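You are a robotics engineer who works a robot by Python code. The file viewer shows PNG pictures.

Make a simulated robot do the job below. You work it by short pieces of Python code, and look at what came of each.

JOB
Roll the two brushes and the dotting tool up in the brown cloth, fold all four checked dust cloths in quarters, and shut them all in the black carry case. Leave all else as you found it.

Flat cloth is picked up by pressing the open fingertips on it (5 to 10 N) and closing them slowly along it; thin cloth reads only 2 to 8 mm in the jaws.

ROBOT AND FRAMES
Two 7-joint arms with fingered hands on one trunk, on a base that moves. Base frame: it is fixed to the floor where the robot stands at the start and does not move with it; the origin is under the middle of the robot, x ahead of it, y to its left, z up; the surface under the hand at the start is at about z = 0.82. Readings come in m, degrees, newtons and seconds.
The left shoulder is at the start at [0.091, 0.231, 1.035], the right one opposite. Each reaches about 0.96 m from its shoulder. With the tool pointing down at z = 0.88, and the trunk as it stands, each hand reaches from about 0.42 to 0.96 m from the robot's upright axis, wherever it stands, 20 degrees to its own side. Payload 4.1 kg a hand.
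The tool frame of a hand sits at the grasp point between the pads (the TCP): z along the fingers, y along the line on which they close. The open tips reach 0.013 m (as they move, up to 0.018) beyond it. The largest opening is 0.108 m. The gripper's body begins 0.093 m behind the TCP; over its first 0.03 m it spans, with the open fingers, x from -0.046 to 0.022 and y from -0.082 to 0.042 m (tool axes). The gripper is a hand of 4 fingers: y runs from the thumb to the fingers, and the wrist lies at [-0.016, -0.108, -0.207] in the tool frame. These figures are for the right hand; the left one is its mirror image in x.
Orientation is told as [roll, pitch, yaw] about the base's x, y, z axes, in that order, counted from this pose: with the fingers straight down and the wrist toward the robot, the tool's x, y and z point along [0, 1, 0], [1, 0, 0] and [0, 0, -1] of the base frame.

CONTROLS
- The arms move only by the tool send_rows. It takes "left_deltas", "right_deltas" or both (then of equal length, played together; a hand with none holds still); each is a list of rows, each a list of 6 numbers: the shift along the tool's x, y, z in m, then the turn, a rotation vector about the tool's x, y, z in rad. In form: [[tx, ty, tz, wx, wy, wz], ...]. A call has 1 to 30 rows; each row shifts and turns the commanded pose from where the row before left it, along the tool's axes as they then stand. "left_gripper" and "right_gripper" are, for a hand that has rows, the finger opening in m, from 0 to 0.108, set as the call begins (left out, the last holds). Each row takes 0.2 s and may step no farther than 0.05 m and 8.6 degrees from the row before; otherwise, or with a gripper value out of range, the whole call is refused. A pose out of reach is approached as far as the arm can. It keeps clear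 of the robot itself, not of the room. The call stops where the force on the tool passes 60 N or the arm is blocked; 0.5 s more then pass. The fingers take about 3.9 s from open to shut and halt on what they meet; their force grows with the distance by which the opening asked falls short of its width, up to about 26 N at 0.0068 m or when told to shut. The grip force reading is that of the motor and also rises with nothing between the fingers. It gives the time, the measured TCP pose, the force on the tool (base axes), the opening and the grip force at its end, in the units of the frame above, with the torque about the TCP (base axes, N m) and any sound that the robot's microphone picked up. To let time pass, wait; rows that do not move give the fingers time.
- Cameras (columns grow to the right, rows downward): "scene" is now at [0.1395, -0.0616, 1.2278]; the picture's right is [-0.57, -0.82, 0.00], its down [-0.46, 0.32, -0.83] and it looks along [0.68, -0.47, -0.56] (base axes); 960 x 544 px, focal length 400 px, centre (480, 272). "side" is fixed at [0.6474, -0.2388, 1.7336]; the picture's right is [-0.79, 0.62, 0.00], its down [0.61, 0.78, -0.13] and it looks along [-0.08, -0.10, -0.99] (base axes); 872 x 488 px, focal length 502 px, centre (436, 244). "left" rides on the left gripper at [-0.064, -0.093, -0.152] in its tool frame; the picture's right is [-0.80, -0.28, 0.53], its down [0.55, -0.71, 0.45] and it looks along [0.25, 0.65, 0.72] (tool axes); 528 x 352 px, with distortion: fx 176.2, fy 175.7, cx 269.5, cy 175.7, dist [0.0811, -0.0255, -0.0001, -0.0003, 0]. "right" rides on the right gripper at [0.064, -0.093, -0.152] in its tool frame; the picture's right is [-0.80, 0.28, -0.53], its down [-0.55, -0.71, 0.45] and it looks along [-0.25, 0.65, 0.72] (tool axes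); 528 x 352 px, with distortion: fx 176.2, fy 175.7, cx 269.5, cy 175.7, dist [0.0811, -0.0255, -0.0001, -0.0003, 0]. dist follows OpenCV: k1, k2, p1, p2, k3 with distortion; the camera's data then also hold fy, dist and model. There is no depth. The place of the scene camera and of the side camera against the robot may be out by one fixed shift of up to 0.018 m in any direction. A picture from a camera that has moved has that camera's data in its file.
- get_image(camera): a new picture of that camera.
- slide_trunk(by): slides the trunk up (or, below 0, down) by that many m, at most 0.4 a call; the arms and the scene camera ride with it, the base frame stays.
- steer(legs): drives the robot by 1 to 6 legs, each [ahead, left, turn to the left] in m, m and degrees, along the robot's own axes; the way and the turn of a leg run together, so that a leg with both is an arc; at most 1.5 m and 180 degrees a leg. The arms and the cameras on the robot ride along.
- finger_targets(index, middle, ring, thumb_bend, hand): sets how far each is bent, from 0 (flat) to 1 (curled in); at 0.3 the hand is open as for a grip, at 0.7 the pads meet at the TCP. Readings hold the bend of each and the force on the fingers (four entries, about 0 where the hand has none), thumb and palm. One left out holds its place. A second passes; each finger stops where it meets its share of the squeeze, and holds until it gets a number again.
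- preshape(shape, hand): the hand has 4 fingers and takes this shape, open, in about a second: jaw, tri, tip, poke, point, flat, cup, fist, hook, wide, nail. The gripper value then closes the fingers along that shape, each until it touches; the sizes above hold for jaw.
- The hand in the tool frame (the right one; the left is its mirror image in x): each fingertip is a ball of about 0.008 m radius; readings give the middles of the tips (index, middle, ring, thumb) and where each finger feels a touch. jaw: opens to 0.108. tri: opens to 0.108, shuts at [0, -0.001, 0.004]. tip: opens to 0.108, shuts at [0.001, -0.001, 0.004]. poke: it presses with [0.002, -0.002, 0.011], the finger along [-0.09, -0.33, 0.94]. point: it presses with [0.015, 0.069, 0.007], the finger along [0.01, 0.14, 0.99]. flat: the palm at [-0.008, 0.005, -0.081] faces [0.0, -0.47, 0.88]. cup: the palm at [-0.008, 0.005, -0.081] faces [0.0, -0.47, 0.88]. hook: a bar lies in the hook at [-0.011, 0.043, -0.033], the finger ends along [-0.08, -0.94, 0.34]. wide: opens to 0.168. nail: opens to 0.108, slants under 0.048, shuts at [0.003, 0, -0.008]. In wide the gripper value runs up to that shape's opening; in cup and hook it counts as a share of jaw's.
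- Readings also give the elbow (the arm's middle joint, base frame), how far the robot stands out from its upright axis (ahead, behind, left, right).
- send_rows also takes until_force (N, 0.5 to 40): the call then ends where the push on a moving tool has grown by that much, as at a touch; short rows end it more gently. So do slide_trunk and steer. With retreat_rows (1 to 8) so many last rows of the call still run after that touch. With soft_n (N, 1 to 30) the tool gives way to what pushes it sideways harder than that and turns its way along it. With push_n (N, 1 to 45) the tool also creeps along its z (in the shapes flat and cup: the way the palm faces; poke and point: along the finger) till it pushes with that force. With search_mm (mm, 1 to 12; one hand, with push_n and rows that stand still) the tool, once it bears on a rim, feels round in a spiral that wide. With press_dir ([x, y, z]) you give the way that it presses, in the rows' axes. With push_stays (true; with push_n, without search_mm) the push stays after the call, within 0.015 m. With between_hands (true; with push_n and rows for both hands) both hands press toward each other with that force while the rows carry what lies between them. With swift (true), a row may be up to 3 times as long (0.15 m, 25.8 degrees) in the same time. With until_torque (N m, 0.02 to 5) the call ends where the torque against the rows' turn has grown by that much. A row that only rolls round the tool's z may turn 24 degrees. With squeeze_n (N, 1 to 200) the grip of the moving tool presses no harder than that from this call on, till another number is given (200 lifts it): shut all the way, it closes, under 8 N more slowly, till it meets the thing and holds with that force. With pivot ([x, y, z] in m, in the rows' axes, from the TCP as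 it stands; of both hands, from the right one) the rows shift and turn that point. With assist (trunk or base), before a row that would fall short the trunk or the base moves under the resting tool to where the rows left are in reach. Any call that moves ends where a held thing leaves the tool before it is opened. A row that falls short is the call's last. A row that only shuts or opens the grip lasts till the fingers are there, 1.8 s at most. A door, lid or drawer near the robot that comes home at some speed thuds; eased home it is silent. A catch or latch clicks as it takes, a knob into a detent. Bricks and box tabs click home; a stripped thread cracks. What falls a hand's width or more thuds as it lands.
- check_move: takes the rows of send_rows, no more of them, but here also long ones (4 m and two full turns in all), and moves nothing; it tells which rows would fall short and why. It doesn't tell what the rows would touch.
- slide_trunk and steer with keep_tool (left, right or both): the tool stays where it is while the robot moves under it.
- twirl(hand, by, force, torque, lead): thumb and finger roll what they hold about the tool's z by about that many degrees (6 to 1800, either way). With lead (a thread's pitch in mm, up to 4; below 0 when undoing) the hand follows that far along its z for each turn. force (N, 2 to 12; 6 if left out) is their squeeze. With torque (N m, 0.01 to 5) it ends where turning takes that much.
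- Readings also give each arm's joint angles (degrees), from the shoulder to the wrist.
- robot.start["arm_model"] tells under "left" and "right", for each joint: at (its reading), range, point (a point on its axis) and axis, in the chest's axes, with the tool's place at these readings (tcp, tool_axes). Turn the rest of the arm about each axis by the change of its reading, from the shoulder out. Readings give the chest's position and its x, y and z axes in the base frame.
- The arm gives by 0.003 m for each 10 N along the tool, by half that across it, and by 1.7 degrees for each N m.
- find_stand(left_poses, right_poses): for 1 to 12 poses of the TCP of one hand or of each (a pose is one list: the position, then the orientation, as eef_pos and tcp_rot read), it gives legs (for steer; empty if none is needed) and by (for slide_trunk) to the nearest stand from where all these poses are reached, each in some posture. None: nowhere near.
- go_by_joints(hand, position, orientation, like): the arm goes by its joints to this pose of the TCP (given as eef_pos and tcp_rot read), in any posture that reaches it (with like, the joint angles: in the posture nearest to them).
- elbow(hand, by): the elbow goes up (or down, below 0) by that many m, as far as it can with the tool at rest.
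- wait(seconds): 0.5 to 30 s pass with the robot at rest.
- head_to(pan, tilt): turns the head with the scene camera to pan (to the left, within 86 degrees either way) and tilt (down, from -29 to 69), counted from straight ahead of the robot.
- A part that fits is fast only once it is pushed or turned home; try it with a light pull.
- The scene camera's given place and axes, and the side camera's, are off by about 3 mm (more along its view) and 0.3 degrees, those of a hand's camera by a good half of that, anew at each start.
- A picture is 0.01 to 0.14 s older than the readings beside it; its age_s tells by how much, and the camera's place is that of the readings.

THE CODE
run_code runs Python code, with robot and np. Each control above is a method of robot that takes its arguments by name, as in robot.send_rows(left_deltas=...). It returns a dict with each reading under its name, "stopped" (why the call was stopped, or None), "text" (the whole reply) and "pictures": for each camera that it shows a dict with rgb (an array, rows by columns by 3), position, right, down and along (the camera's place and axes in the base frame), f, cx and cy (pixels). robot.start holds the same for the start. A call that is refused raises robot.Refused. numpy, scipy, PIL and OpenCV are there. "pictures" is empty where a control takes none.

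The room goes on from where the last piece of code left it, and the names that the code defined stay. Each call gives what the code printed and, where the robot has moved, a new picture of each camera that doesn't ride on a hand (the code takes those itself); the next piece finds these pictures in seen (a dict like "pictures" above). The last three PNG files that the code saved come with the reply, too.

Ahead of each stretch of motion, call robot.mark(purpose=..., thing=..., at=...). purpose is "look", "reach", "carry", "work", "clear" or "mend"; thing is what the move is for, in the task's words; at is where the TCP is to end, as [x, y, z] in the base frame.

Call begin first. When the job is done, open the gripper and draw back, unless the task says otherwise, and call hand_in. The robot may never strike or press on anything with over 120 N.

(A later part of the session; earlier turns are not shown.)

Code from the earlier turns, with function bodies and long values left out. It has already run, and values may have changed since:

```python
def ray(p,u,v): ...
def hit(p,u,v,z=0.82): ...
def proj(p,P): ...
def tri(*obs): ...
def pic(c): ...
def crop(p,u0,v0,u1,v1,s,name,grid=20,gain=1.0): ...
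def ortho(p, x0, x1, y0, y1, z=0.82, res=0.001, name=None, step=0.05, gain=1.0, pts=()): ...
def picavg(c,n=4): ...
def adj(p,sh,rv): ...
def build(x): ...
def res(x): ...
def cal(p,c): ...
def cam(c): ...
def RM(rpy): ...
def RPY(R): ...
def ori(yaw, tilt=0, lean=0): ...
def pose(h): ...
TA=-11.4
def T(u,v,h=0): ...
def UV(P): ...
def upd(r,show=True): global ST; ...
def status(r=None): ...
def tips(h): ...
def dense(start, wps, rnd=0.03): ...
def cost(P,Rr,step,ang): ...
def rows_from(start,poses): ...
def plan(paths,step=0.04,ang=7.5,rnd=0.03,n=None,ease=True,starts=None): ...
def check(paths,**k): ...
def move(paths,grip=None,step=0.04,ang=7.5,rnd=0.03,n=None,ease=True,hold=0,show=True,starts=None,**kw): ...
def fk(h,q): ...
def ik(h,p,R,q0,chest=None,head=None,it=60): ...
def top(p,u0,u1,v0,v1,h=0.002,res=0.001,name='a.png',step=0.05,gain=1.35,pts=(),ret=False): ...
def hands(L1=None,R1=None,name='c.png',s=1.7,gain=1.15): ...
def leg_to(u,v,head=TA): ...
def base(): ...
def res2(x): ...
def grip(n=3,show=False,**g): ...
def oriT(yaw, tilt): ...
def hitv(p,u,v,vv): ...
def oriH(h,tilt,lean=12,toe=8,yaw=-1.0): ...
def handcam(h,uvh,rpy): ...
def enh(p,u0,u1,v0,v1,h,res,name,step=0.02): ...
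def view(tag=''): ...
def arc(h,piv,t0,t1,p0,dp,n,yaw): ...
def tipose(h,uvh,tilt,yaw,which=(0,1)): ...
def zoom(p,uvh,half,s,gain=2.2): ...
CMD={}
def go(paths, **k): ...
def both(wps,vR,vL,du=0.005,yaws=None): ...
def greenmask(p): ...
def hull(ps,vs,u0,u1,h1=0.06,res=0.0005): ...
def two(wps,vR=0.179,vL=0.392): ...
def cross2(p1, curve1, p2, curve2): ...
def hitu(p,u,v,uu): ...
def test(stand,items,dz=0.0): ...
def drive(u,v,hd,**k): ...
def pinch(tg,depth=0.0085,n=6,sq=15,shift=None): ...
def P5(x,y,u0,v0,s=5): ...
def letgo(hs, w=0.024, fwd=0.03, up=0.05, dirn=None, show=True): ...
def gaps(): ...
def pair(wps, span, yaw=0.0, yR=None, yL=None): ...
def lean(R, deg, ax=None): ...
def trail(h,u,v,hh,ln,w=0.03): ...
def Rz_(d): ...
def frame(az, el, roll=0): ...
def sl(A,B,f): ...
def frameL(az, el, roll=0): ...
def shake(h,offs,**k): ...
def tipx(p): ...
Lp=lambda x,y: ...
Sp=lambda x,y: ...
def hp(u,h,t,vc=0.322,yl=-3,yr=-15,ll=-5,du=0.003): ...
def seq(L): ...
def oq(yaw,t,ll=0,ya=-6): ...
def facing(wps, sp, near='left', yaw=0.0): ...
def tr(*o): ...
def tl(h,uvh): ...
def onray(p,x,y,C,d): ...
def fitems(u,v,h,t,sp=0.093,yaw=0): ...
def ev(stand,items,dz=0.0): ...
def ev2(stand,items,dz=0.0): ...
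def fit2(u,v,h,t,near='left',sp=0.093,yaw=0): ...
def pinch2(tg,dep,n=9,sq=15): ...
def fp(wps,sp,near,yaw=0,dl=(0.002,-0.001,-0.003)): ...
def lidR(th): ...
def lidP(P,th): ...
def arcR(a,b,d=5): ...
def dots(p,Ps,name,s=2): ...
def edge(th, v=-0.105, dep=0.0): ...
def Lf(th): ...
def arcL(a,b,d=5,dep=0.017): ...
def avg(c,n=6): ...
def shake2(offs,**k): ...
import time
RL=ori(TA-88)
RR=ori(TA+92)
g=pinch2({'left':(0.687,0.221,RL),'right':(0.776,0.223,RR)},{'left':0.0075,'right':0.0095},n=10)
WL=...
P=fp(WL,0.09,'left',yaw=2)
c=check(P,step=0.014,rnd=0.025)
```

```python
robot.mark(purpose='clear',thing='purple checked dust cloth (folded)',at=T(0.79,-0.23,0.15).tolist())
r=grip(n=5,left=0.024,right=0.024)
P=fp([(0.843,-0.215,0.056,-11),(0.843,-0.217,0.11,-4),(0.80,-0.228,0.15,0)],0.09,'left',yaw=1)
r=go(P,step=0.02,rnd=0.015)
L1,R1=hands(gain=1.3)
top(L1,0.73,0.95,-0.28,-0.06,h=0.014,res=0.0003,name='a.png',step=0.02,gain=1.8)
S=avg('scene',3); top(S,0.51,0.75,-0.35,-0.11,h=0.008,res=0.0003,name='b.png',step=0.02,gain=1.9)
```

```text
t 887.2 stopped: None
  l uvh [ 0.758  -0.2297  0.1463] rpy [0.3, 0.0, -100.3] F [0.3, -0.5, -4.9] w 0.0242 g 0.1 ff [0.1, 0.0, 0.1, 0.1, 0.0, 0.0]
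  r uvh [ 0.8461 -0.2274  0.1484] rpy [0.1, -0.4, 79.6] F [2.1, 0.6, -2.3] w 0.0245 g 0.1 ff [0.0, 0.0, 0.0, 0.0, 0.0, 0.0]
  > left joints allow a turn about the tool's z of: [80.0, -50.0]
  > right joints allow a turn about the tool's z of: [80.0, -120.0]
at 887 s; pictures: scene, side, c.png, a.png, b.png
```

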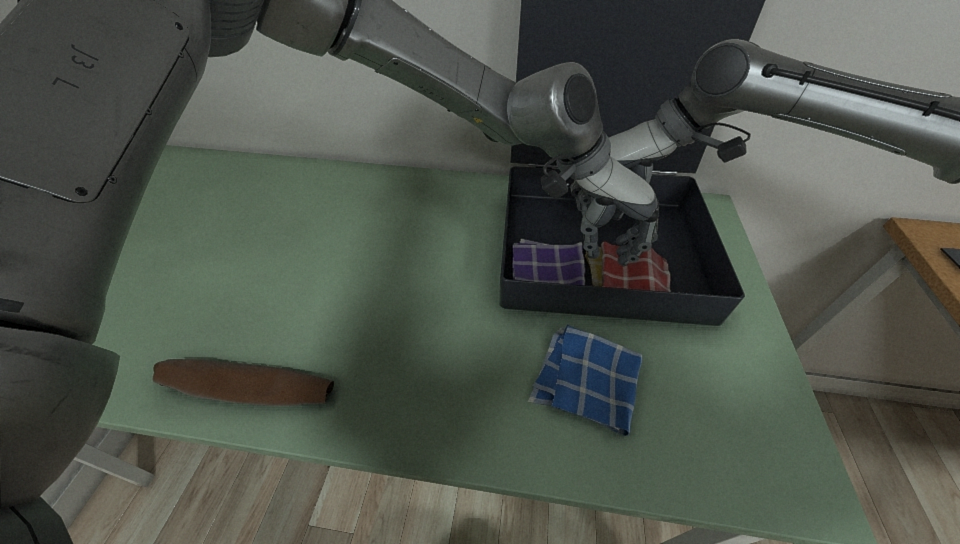

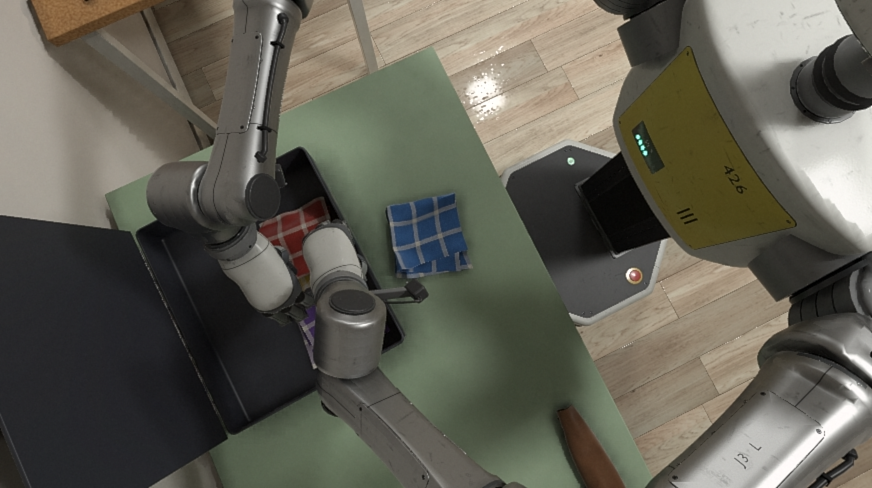

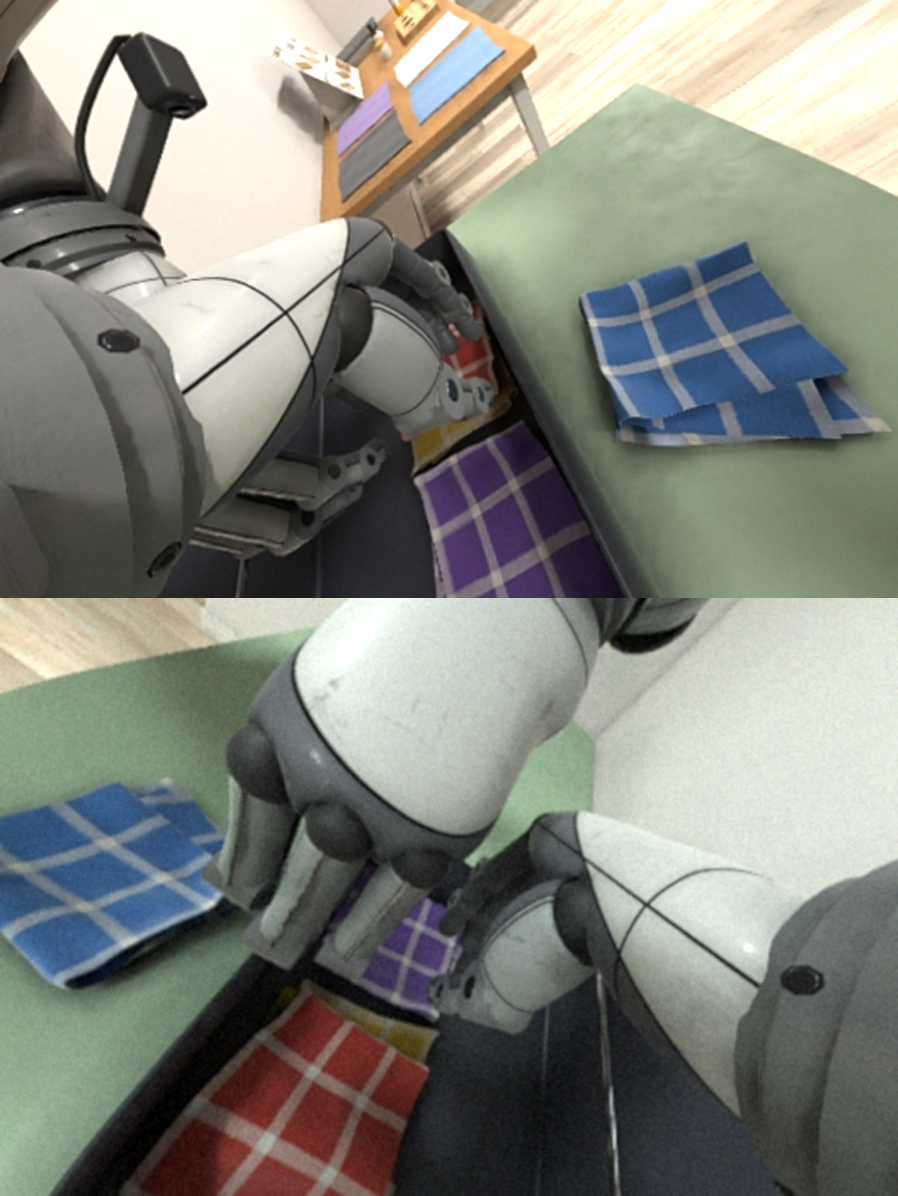

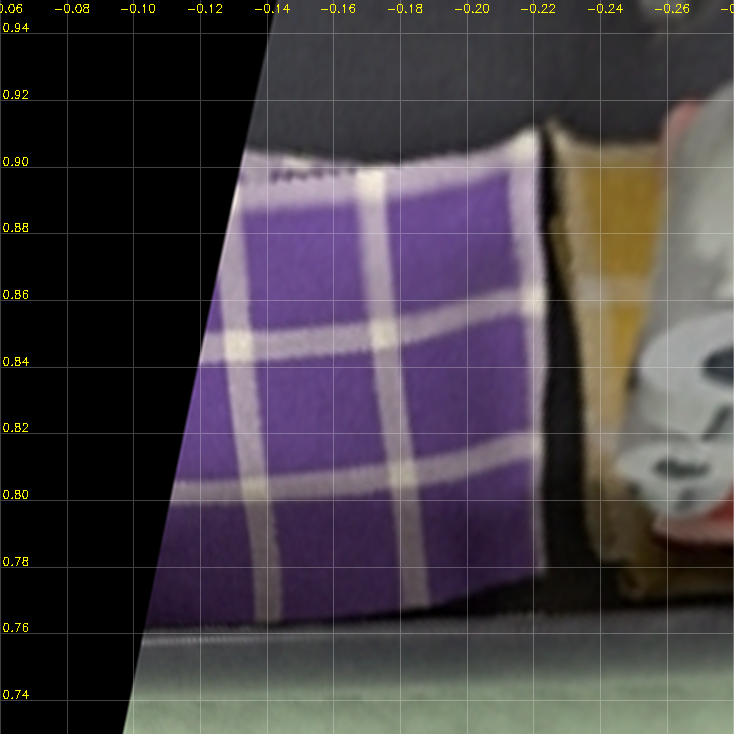

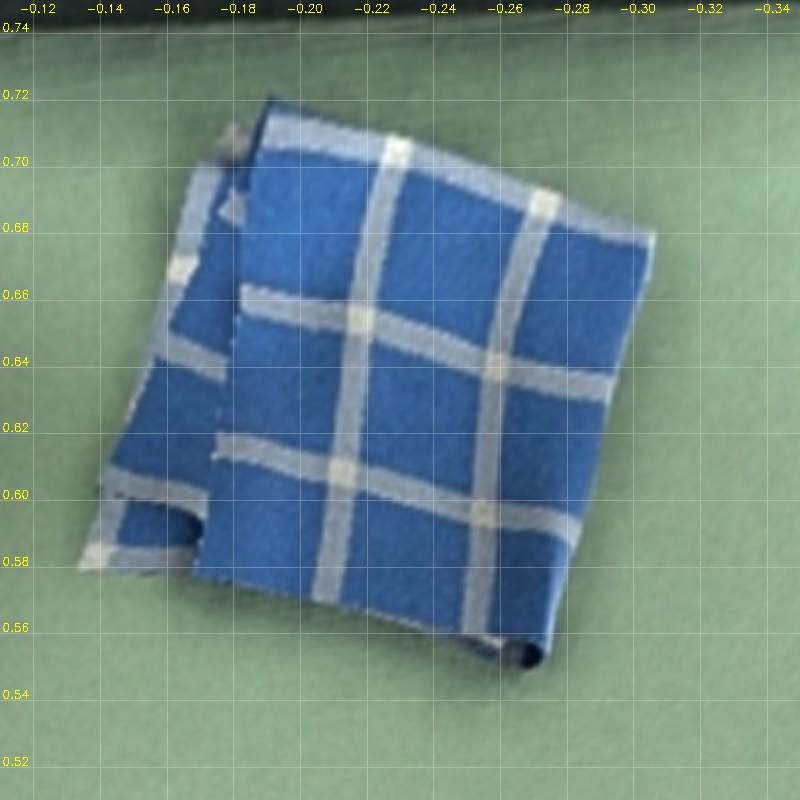

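```python
B1=(0.1914,-0.1174,-0.1)
for dz in (0,0.1):
    print('dz',dz)
    for u in (0.63,0.70,0.76):
        print(' u',u,[(v,ev2(B1,fit2(u,v,0.008,0),dz)) for v in (-0.3,-0.15,0.0,0.15,0.25,0.31)])
for u,v,h,t in [(0.70,0.29,0.03,15),(0.72,0.29,0.03,10),(0.72,0.27,0.03,0),(0.70,0.27,0.03,0)]:
    c=check(fp([(0.75,0.0,0.16,0),(u,v-0.05,0.1,0),(u,v,h,t)],0.09,'left'),step=0.04)
```

```text
dz 0
 u 0.63 [(-0.3, [26, 18]), (-0.15, [10, 19]), (0.0, [2, 31]), (0.15, [6, 31]), (0.25, [16, 15]), (0.31, [24, 3])]
 u 0.7 [(-0.3, [36, 31]), (-0.15, [20, 33]), (0.0, [13, 44]), (0.15, [17, 29]), (0.25, [26, 10]), (0.31, [34, -26])]
 u 0.76 [(-0.3, [42, 45]), (-0.15, [30, 46]), (0.0, [24, 46]), (0.15, [28, 23]), (0.25, [37, -25]), (0.31, [44, -83])]
dz 0.1
 u 0.63 [(-0.3, [36, 27]), (-0.15, [21, 29]), (0.0, [13, 41]), (0.15, [16, 26]), (0.25, [24, 8]), (0.31, [32, -155])]
 u 0.7 [(-0.3, [39, 41]), (-0.15, [30, 42]), (0.0, [23, 45]), (0.15, [27, 22]), (0.25, [35, -28]), (0.31, [42, -122])]
 u 0.76 [(-0.3, [37, 54]), (-0.15, [40, 55]), (0.0, [33, 40]), (0.15, [37, 14]), (0.25, [46, -53]), (0.31, [51, -126])]
16 rows: right hand would fall short: row 14, 15, 16 (row 14: the arm would meet the robot's body; short by 0.015 m and 2.0 degrees; no clear posture reaches the last pose from here; it does with the base 0.071 m ahead and 0.071 to the left; it does with the tool turned by [17.0, -24.0, 6.0] degrees about the base axes; with assist the robot looks for a place from which the rows are in reach)
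left fingertips at the last pose, as now bent (base frame): [[0.688, 0.135, 0.85], [0.707, 0.131, 0.85], [0.725, 0.129, 0.854], [0.706, 0.172, 0.841]]
right fingertips at the last pose, as now bent (base frame): [[0.782, 0.156, 0.838], [0.8, 0.152, 0.839], [0.818, 0.15, 0.842], [0.784, 0.115, 0.85]]
16 rows: right hand would fall short: row 14, 15, 16 (row 14: the arm would meet the robot's body; short by 0.022 m and 2.0 degrees; no clear posture reaches the last pose from here; it does with the base 0.071 m ahead and 0.071 to the left; with assist the robot looks for a place from which the rows are in reach)
left fingertips at the last pose, as now bent (base frame): [[0.708, 0.131, 0.848], [0.727, 0.127, 0.848], [0.745, 0.124, 0.852], [0.726, 0.169, 0.842]]
right fingertips at the last pose, as now bent (base frame): [[0.802, 0.153, 0.84], [0.82, 0.149, 0.84], [0.838, 0.146, 0.844], [0.804, 0.111, 0.848]]
15 rows: right hand would fall short: row 14, 15 (row 14: the arm would meet the robot's body; short by 0.023 m and 0.0 degrees; no clear posture reaches the last pose from here; it does with the base 0.1 m ahead and 0.0 to the left; it does with the tool turned by [17.0, -25.0, 0.0] degrees about the base axes; with assist the robot looks for a place from which the rows are in reach)
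left fingertips at the last pose, as now bent (base frame): [[0.704, 0.112, 0.845], [0.722, 0.108, 0.845], [0.74, 0.104, 0.848], [0.722, 0.15, 0.846]]
right fingertips at the last pose, as now bent (base frame): [[0.798, 0.134, 0.843], [0.816, 0.13, 0.843], [0.834, 0.127, 0.847], [0.8, 0.092, 0.845]]
15 rows: right hand would fall short: row 14, 15 (row 14: the arm would meet the robot's body; short by 0.009 m and 0.0 degrees; no clear posture reaches the last pose from here; it does with the base 0.1 m ahead and 0.0 to the left; it does with the tool turned by [8.0, -12.0, 0.0] degrees about the base axes; with assist the robot looks for a place from which the rows are in reach)
left fingertips at the last pose, as now bent (base frame): [[0.684, 0.116, 0.845], [0.703, 0.112, 0.844], [0.721, 0.109, 0.848], [0.702, 0.154, 0.846]]
right fingertips at the last pose, as now bent (base frame): [[0.779, 0.138, 0.843], [0.796, 0.134, 0.843], [0.814, 0.131, 0.847], [0.78, 0.096, 0.845]]
at 887 s; pictures: scene, side
```

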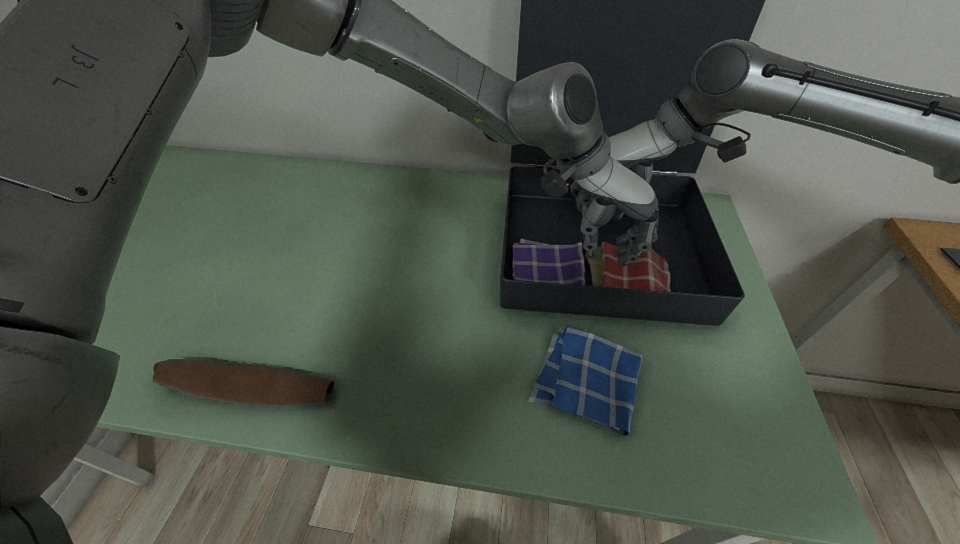

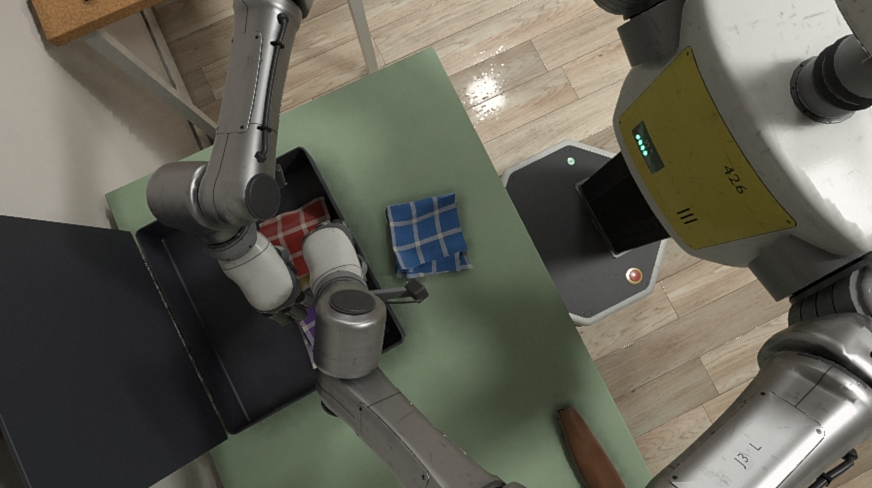

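```python
P=fp([(0.70,-0.26,0.15,0),(0.625,-0.282,0.11,0),(0.616,-0.284,0.055,0)],0.09,'left',yaw=-14)
c=check(P,step=0.035,rnd=0.03)
if 'every row' in c['text']:
    robot.mark(purpose='mend',thing='blue checked dust cloth (turn over to refold)',at=T(0.616,-0.284,0.008).tolist())
    r=go(P,step=0.035,rnd=0.03,grip={'left':0.04,'right':0.04})
    L1,R1=hands()
    top(L1,0.51,0.73,-0.35,-0.13,h=0.012,res=0.0003,name='a.png',step=0.02,gain=1.6)
    top(R1,0.51,0.73,-0.35,-0.13,h=0.012,res=0.0003,name='b.png',step=0.02,gain=1.3)
```

```text
9 rows: every row is in reach
left fingertips at the last pose, as now bent (base frame): [[0.491, -0.396, 0.87], [0.508, -0.404, 0.869], [0.525, -0.412, 0.873], [0.518, -0.364, 0.87]]
right fingertips at the last pose, as now bent (base frame): [[0.588, -0.398, 0.872], [0.605, -0.406, 0.872], [0.621, -0.414, 0.876], [0.58, -0.44, 0.873]]
t 889.6 stopped: None
  l uvh [ 0.5746 -0.2745  0.0518] rpy [-0.1, 0.1, -115.5] F [0.2, 0.2, -3.7] w 0.0381 g 0.0 ff [0.0, 0.0, 0.1, 0.0, 0.0, 0.1]
  r uvh [ 0.66   -0.2953  0.0538] rpy [0.2, -0.1, 64.4] F [1.0, 0.0, -0.8] w 0.0391 g 0.2 ff [0.0, 0.0, 0.0, 0.0, 0.0, 0.0]
  > left joints allow a turn about the tool's z of: [80.0, -40.0]
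  > right joints allow a turn about the tool's z of: [40.0, -140.0]
at 890 s; pictures: scene, side, c.png, a.png, b.png
```

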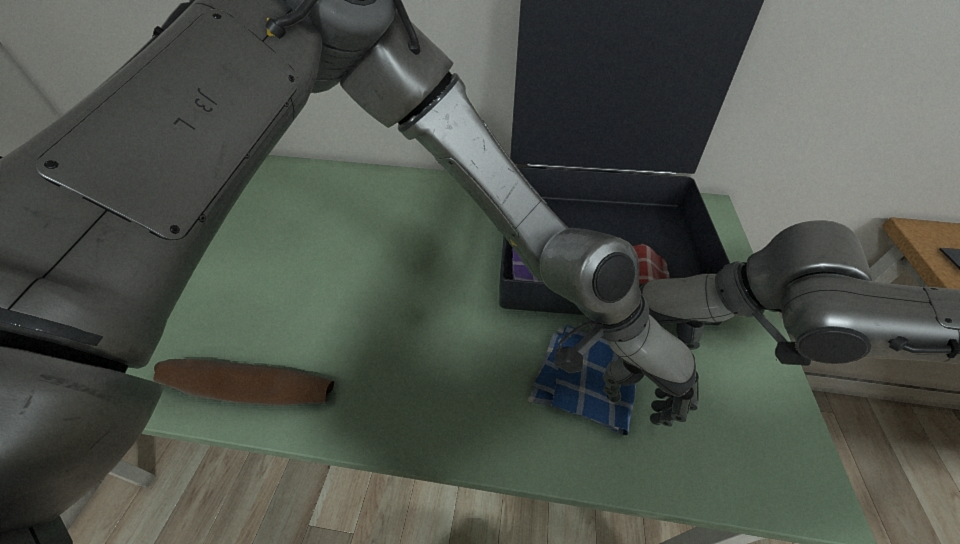

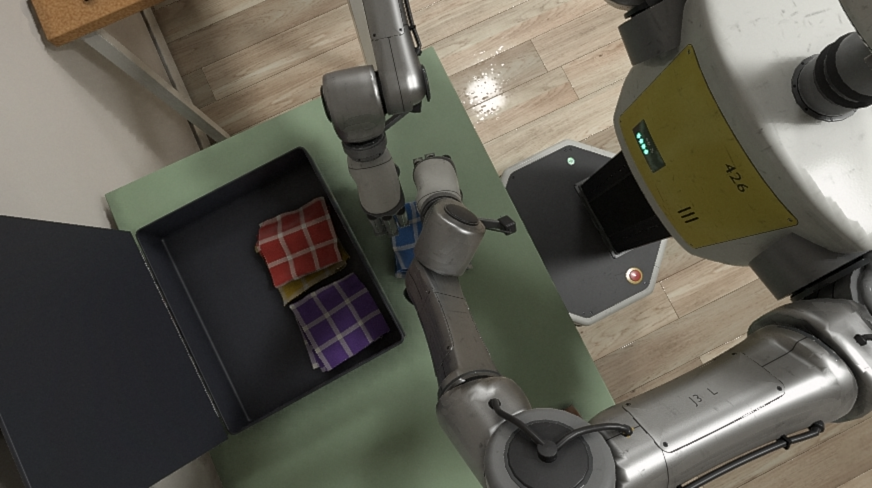

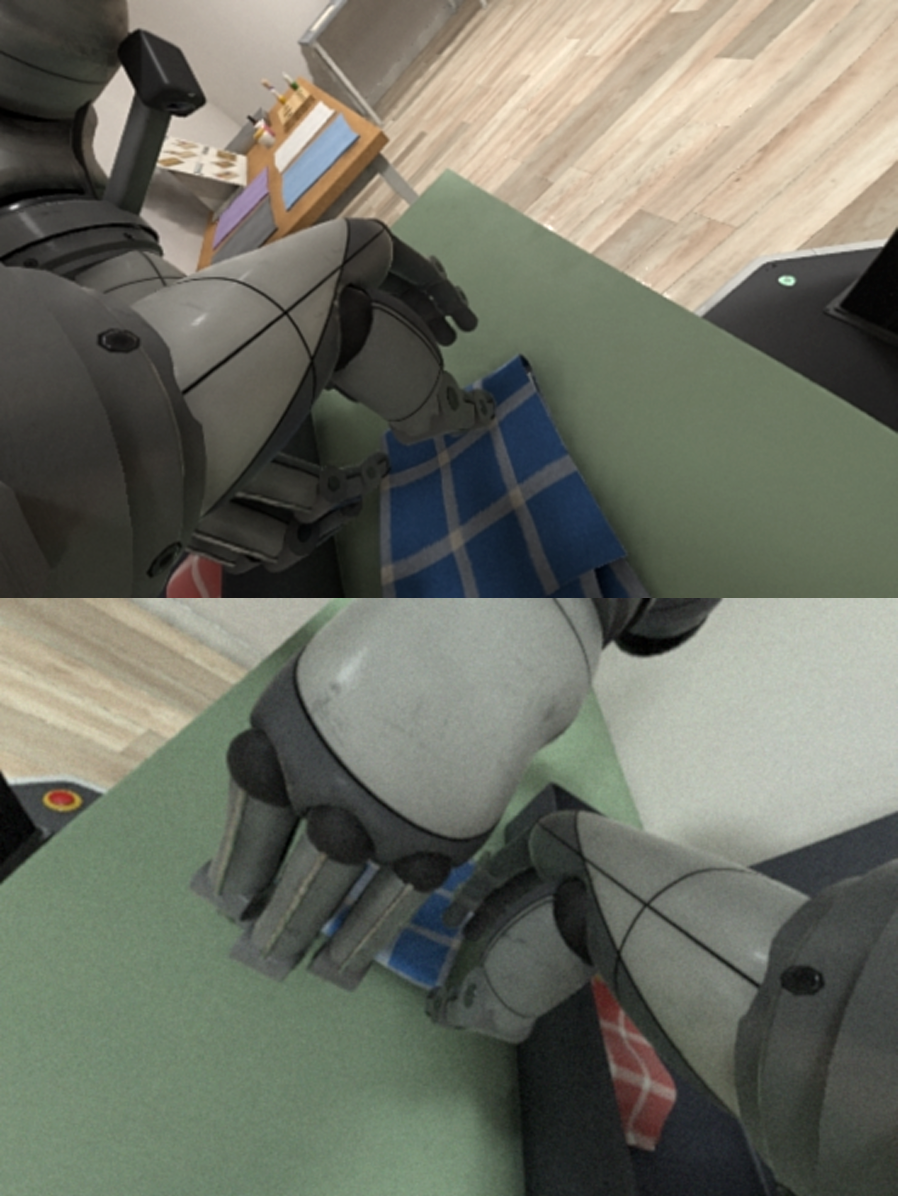

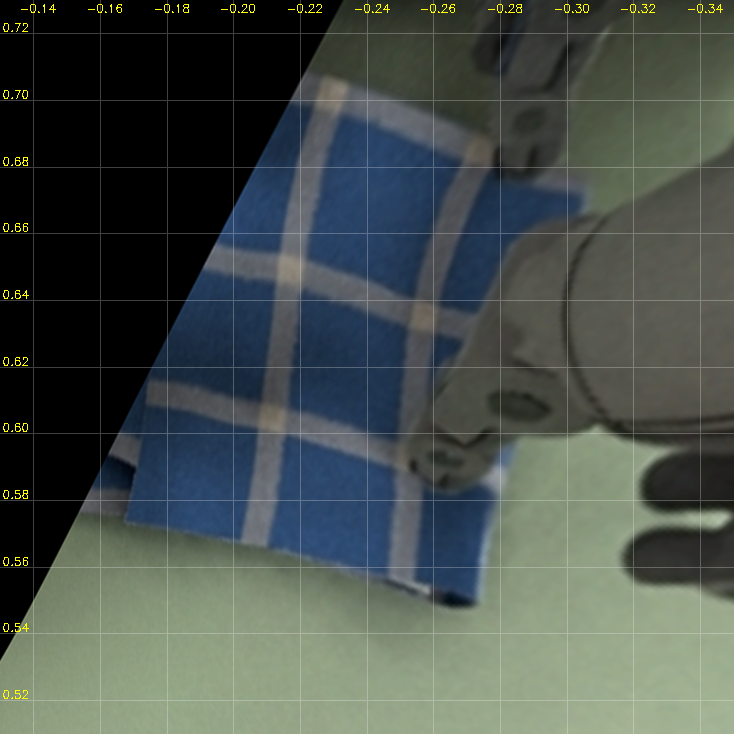

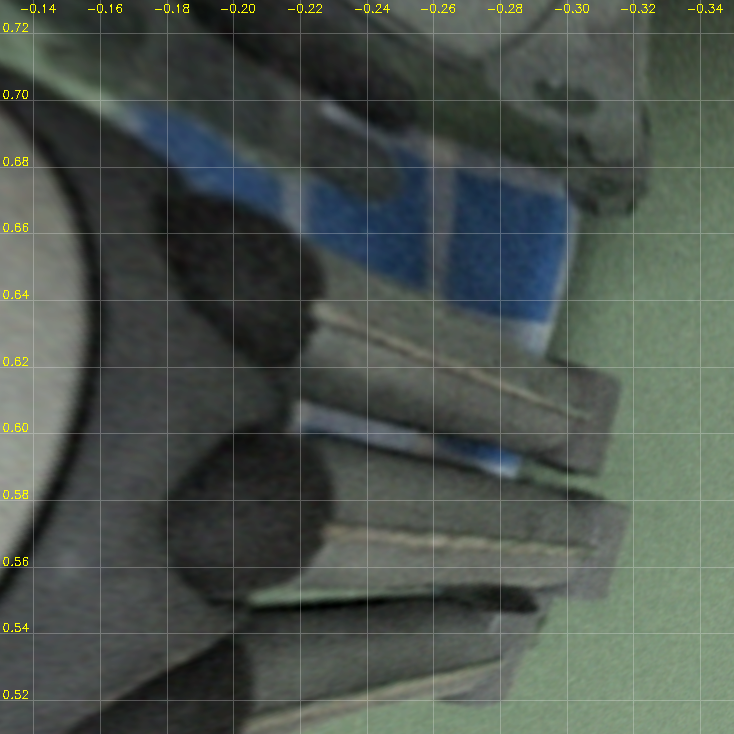

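```python
RL=ori(TA-104); RR=ori(TA+76)
g=pinch2({'left':(0.572,-0.274,RL),'right':(0.658,-0.296,RR)},{'left':0.0075,'right':0.0095})
L1,R1=hands(name='b.png')
if min(g.values())>0.0145:
    r=go(fp([(0.614,-0.282,0.035,0),(0.618,-0.27,0.075,0)],0.09,'left',yaw=-12),step=0.018,show=False)
    r=upd(robot.slide_trunk(by=0.1)); CMD.clear()
    gaps(); time.sleep(0.6)
    L1,R1=hands(); S=cam('scene')
    x,y=proj(S,T(0.6,-0.27,0.11))[:2]; x=int(x);y=int(y)
    crop(S,x-60,y-60,x+60,y+60,7,'a.png',gain=1.9)
```

```text
t 891.9 stopped: None
  l uvh [ 0.5725 -0.2743  0.0137] rpy [0.2, 0.8, -115.5] F [0.9, 0.9, 13.0] w 0.0397 g 0.1 ff [0.0, 0.0, 0.1, 0.0, 0.0, 0.1]
  r uvh [ 0.659  -0.2949  0.0137] rpy [-0.1, -0.7, 64.5] F [0.5, -0.4, 12.0] w 0.0394 g 0.0 ff [0.1, 0.0, 0.0, 0.1, 0.0, 0.1]
  > left joints allow a turn about the tool's z of: [80.0, -50.0]
  > right joints allow a turn about the tool's z of: [80.0, -140.0]
t 896.0 stopped: None
  l uvh [ 0.5734 -0.2742  0.0135] rpy [0.2, 0.6, -115.6] F [2.8, 2.6, 12.3] w 0.0006 g 15.1 ff [0.1, 0.0, 0.0, 0.0, 0.0, 0.0]
  r uvh [ 0.6584 -0.2943  0.0137] rpy [0.0, -0.6, 64.5] F [2.3, 1.5, 10.4] w 0.0099 g 15.3 ff [0.1, 0.1, 0.1, 0.0, 0.0, 0.1]
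  > left joints allow a turn about the tool's z of: [80.0, -50.0]
  > right joints allow a turn about the tool's z of: [80.0, -140.0]
{'left': 0.0167, 'right': 0.018}
t 900.0 stopped: None
  l uvh [ 0.5774 -0.2627  0.171 ] rpy [0.1, -0.1, -113.4] F [0.8, -0.9, -6.0] w 0.0 g 14.4 ff [0.0, 0.0, 0.1, 0.1, 0.0, 0.0]
  r uvh [ 0.6632 -0.2794  0.172 ] rpy [-0.1, -0.1, 66.4] F [-0.7, 1.6, -2.7] w 0.0084 g 14.8 ff [0.0, 0.0, 0.1, 0.0, 0.0, 0.0]
gaps {'left': (0.0161, 14.4), 'right': (0.0162, 14.8)}
at 902 s; pictures: scene, side, b.png, c.png, a.png
```

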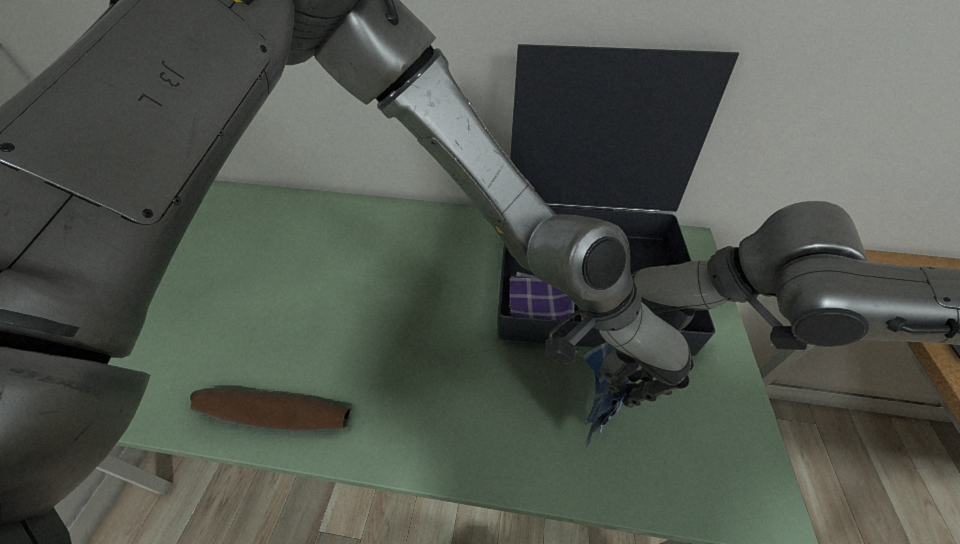

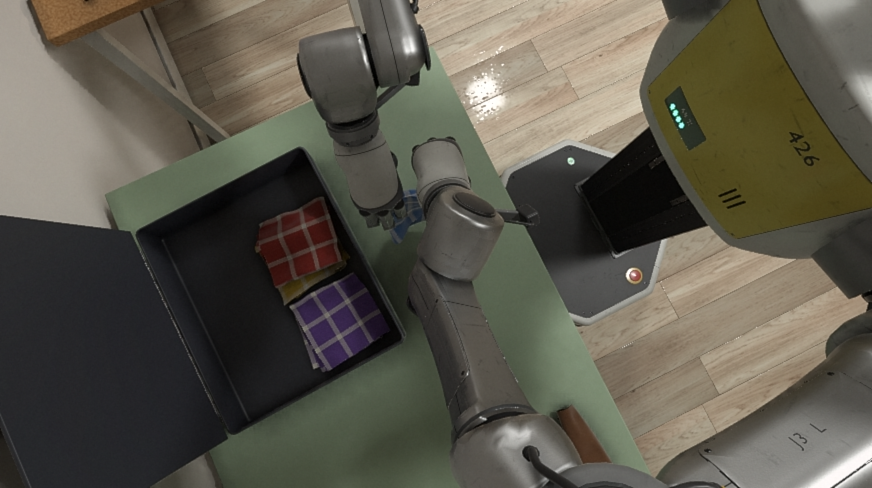

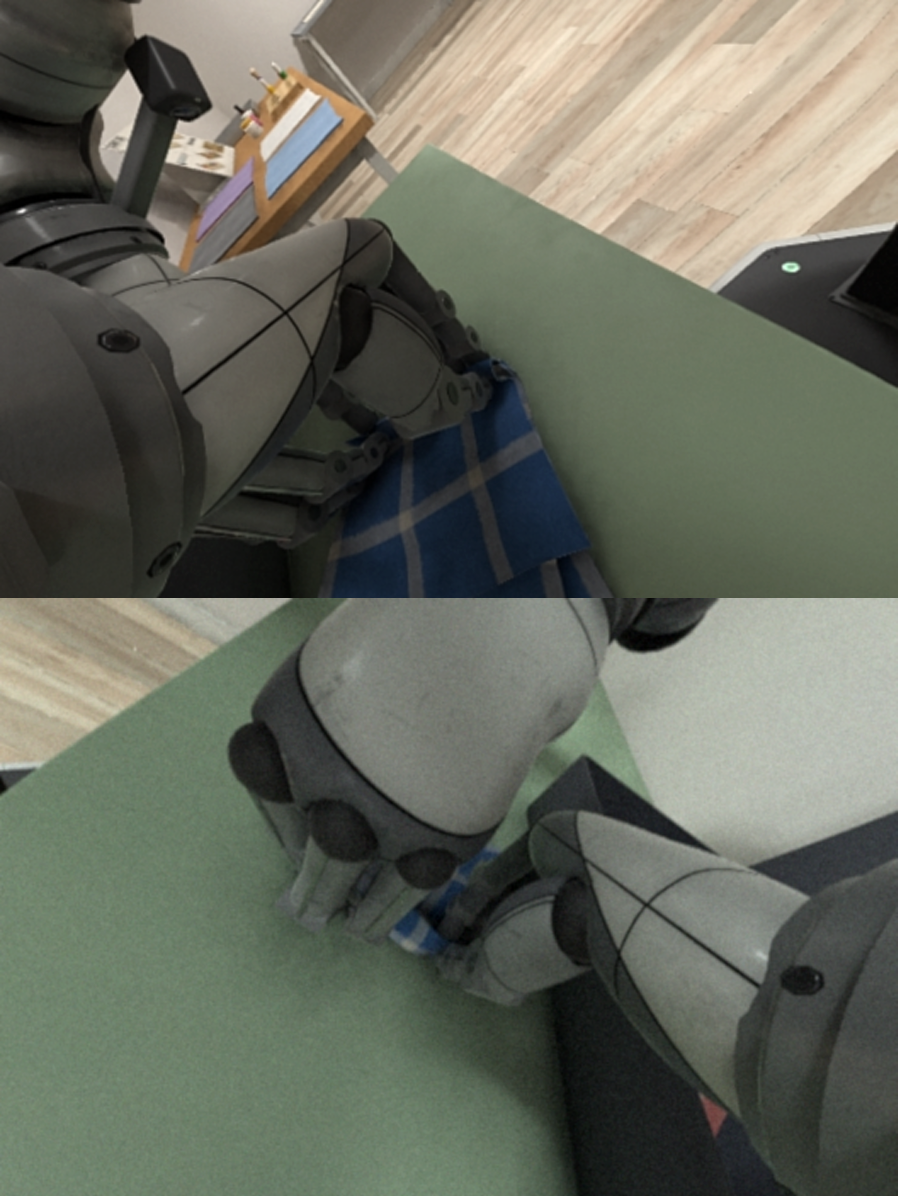

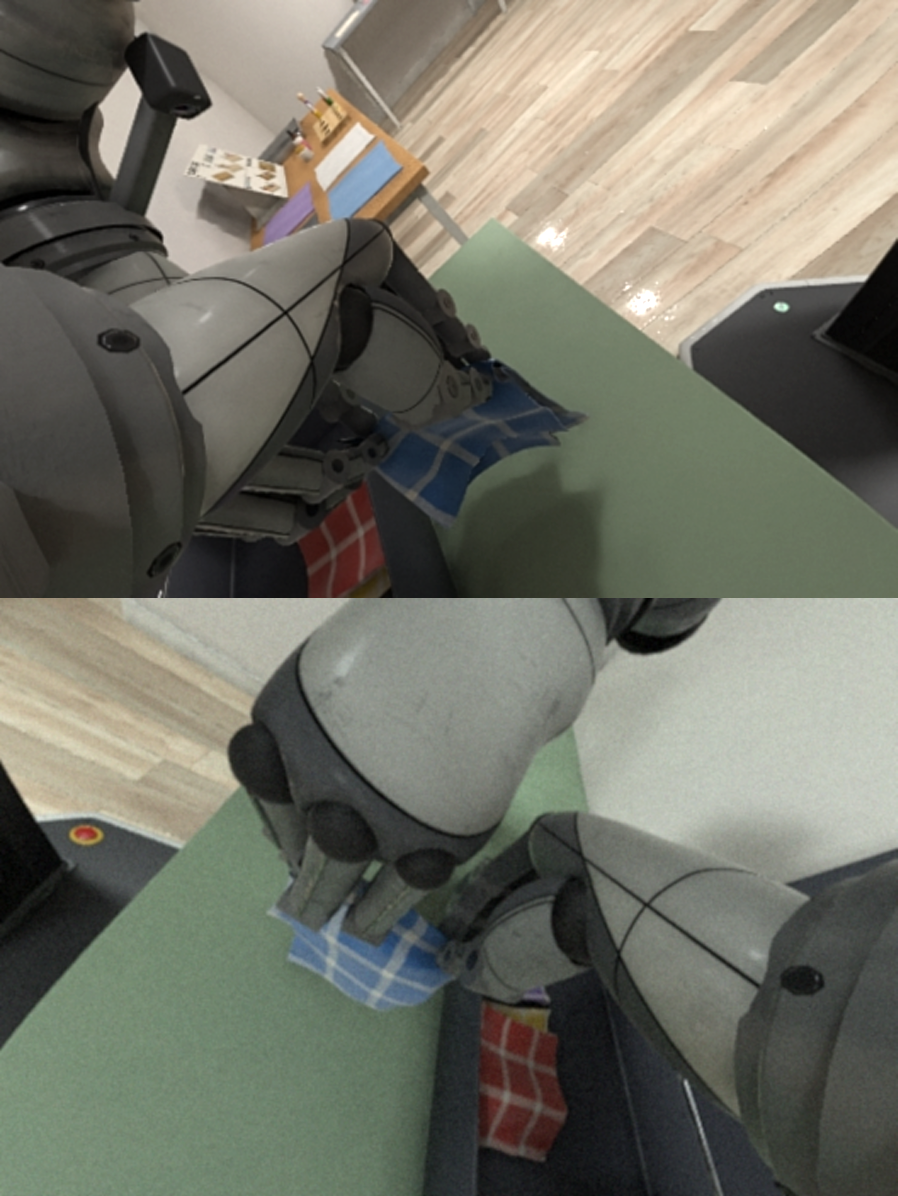

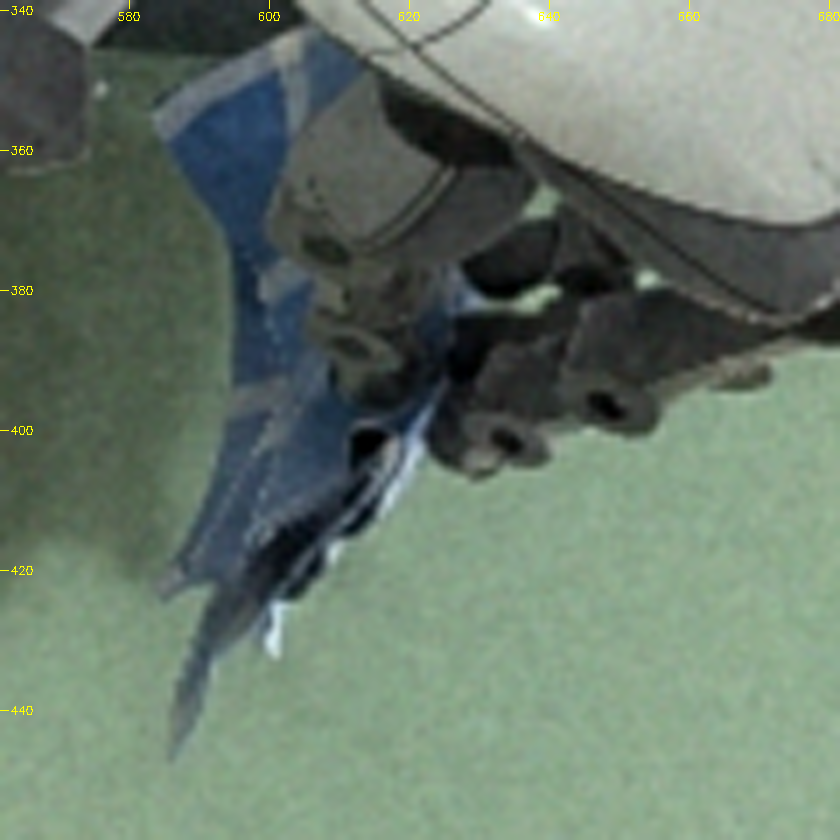

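```python
def fpy(W,sp=0.09):
    o={'left':[],'right':[]}
    for w in W:
        F=fp([w[:4]],sp,'left',yaw=w[4])
        for k in o: o[k]+=F[k]
    return o
W=[(0.628,-0.35,0.175,10,-4),(0.63,-0.40,0.165,20,0),(0.63,-0.365,0.136,22,0),(0.63,-0.32,0.113,22,0),(0.63,-0.27,0.094,22,0),(0.63,-0.22,0.065,20,0),(0.63,-0.19,0.042,18,0),(0.63,-0.165,0.027,16,0)]
P=fpy(W)
c=check(P,step=0.016,rnd=0.02)
if 'every row' in c['text']:
    robot.mark(purpose='mend',thing='blue checked dust cloth (turn over to refold)',at=T(0.63,-0.165,0.027).tolist())
    r=go(P,step=0.016,rnd=0.02)
    gaps()
    L1,R1=hands()
```

```text
26 rows: every row is in reach
left fingertips at the last pose, as now bent (base frame): [[0.534, -0.275, 0.842], [0.552, -0.28, 0.841], [0.569, -0.284, 0.845], [0.545, -0.262, 0.838]]
right fingertips at the last pose, as now bent (base frame): [[0.623, -0.28, 0.84], [0.64, -0.285, 0.842], [0.657, -0.29, 0.846], [0.626, -0.296, 0.848]]
t 908.2 stopped: None
  l uvh [ 0.586  -0.1642  0.0248] rpy [-0.4, -15.9, -101.5] F [2.5, 0.0, -2.3] w 0.0 g 15.6 ff [0.0, 0.0, 0.0, 0.0, 0.1, 0.0]
  r uvh [ 0.6738 -0.165   0.0283] rpy [0.1, 16.2, 78.9] F [1.3, 0.9, 0.6] w 0.0084 g 15.5 ff [0.0, 0.0, 0.0, 0.0, 0.0, 0.0]
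  > left joints allow a turn about the tool's z of: [80.0, -140.0]
  > right joints allow a turn about the tool's z of: [80.0, -140.0]
gaps {'left': (0.0165, 15.6), 'right': (0.0162, 15.5)}
at 908 s; pictures: scene, side, c.png
```

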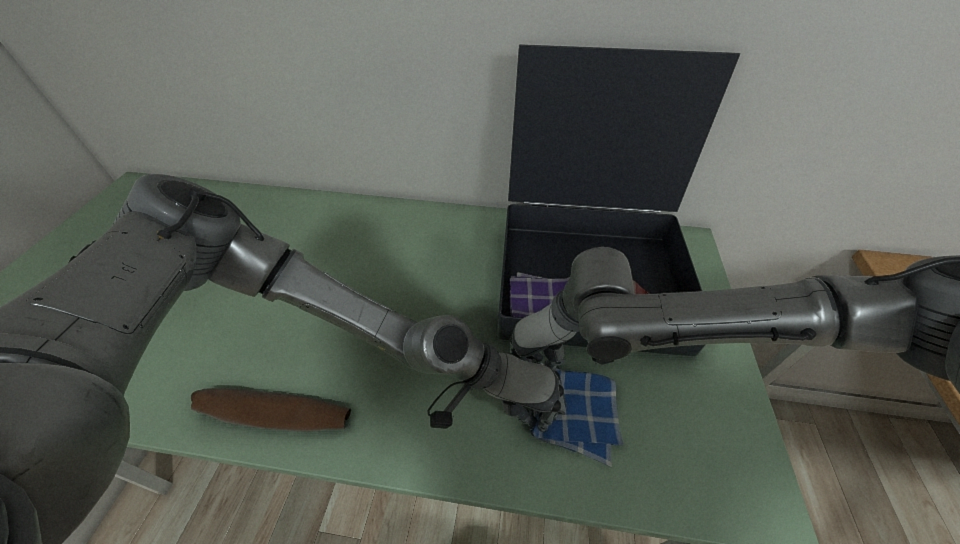

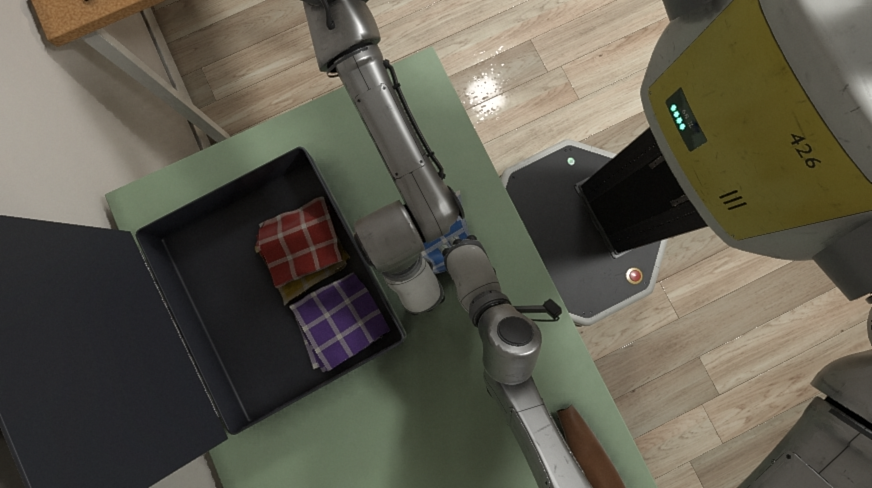

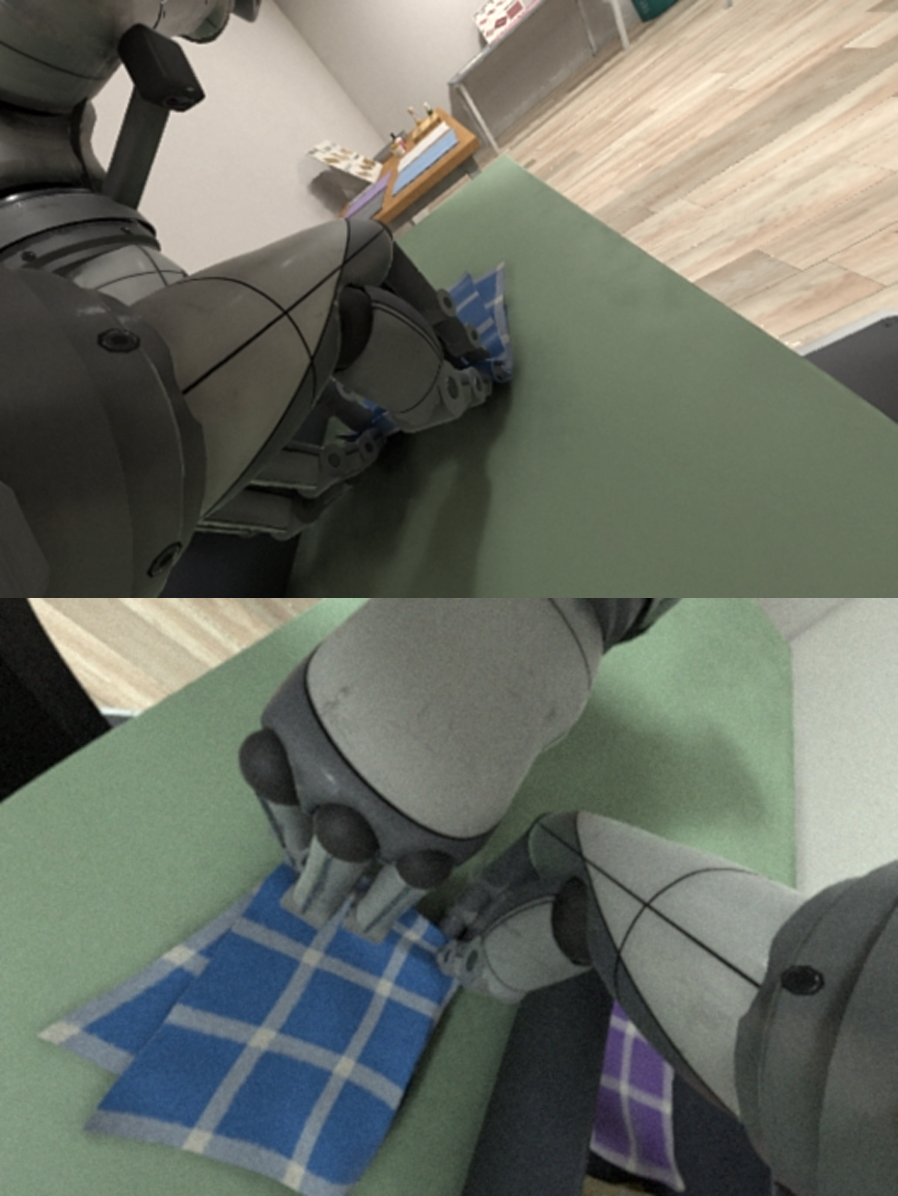

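```python
r=grip(n=5,left=0.026,right=0.026)
P=fp([(0.63,-0.157,0.05,13),(0.63,-0.165,0.085,5),(0.63,-0.21,0.10,0)],0.09,'left')
r=go(P,step=0.02,rnd=0.015)
L1,R1=hands()
S=avg('scene',3); top(S,0.51,0.75,-0.36,-0.12,h=0.006,res=0.0003,name='a.png',step=0.02,gain=1.9)
top(R1,0.51,0.75,-0.36,-0.12,h=0.006,res=0.0003,name='b.png',step=0.02,gain=1.3)
```

```text
t 911.9 stopped: None
  l uvh [ 0.5863 -0.2106  0.0973] rpy [-0.3, 0.3, -101.2] F [0.4, 0.9, -6.2] w 0.0248 g 0.1 ff [0.0, 0.0, 0.0, 0.0, 0.1, 0.1]
  r uvh [ 0.6746 -0.2106  0.1014] rpy [0.2, 0.0, 79.0] F [2.7, 1.1, 0.4] w 0.0264 g 0.0 ff [0.0, 0.0, 0.1, 0.0, 0.1, 0.0]
  > left joints allow a turn about the tool's z of: [80.0, -90.0]
  > right joints allow a turn about the tool's z of: [80.0, -130.0]
at 912 s; pictures: scene, side, c.png, a.png, b.png
```

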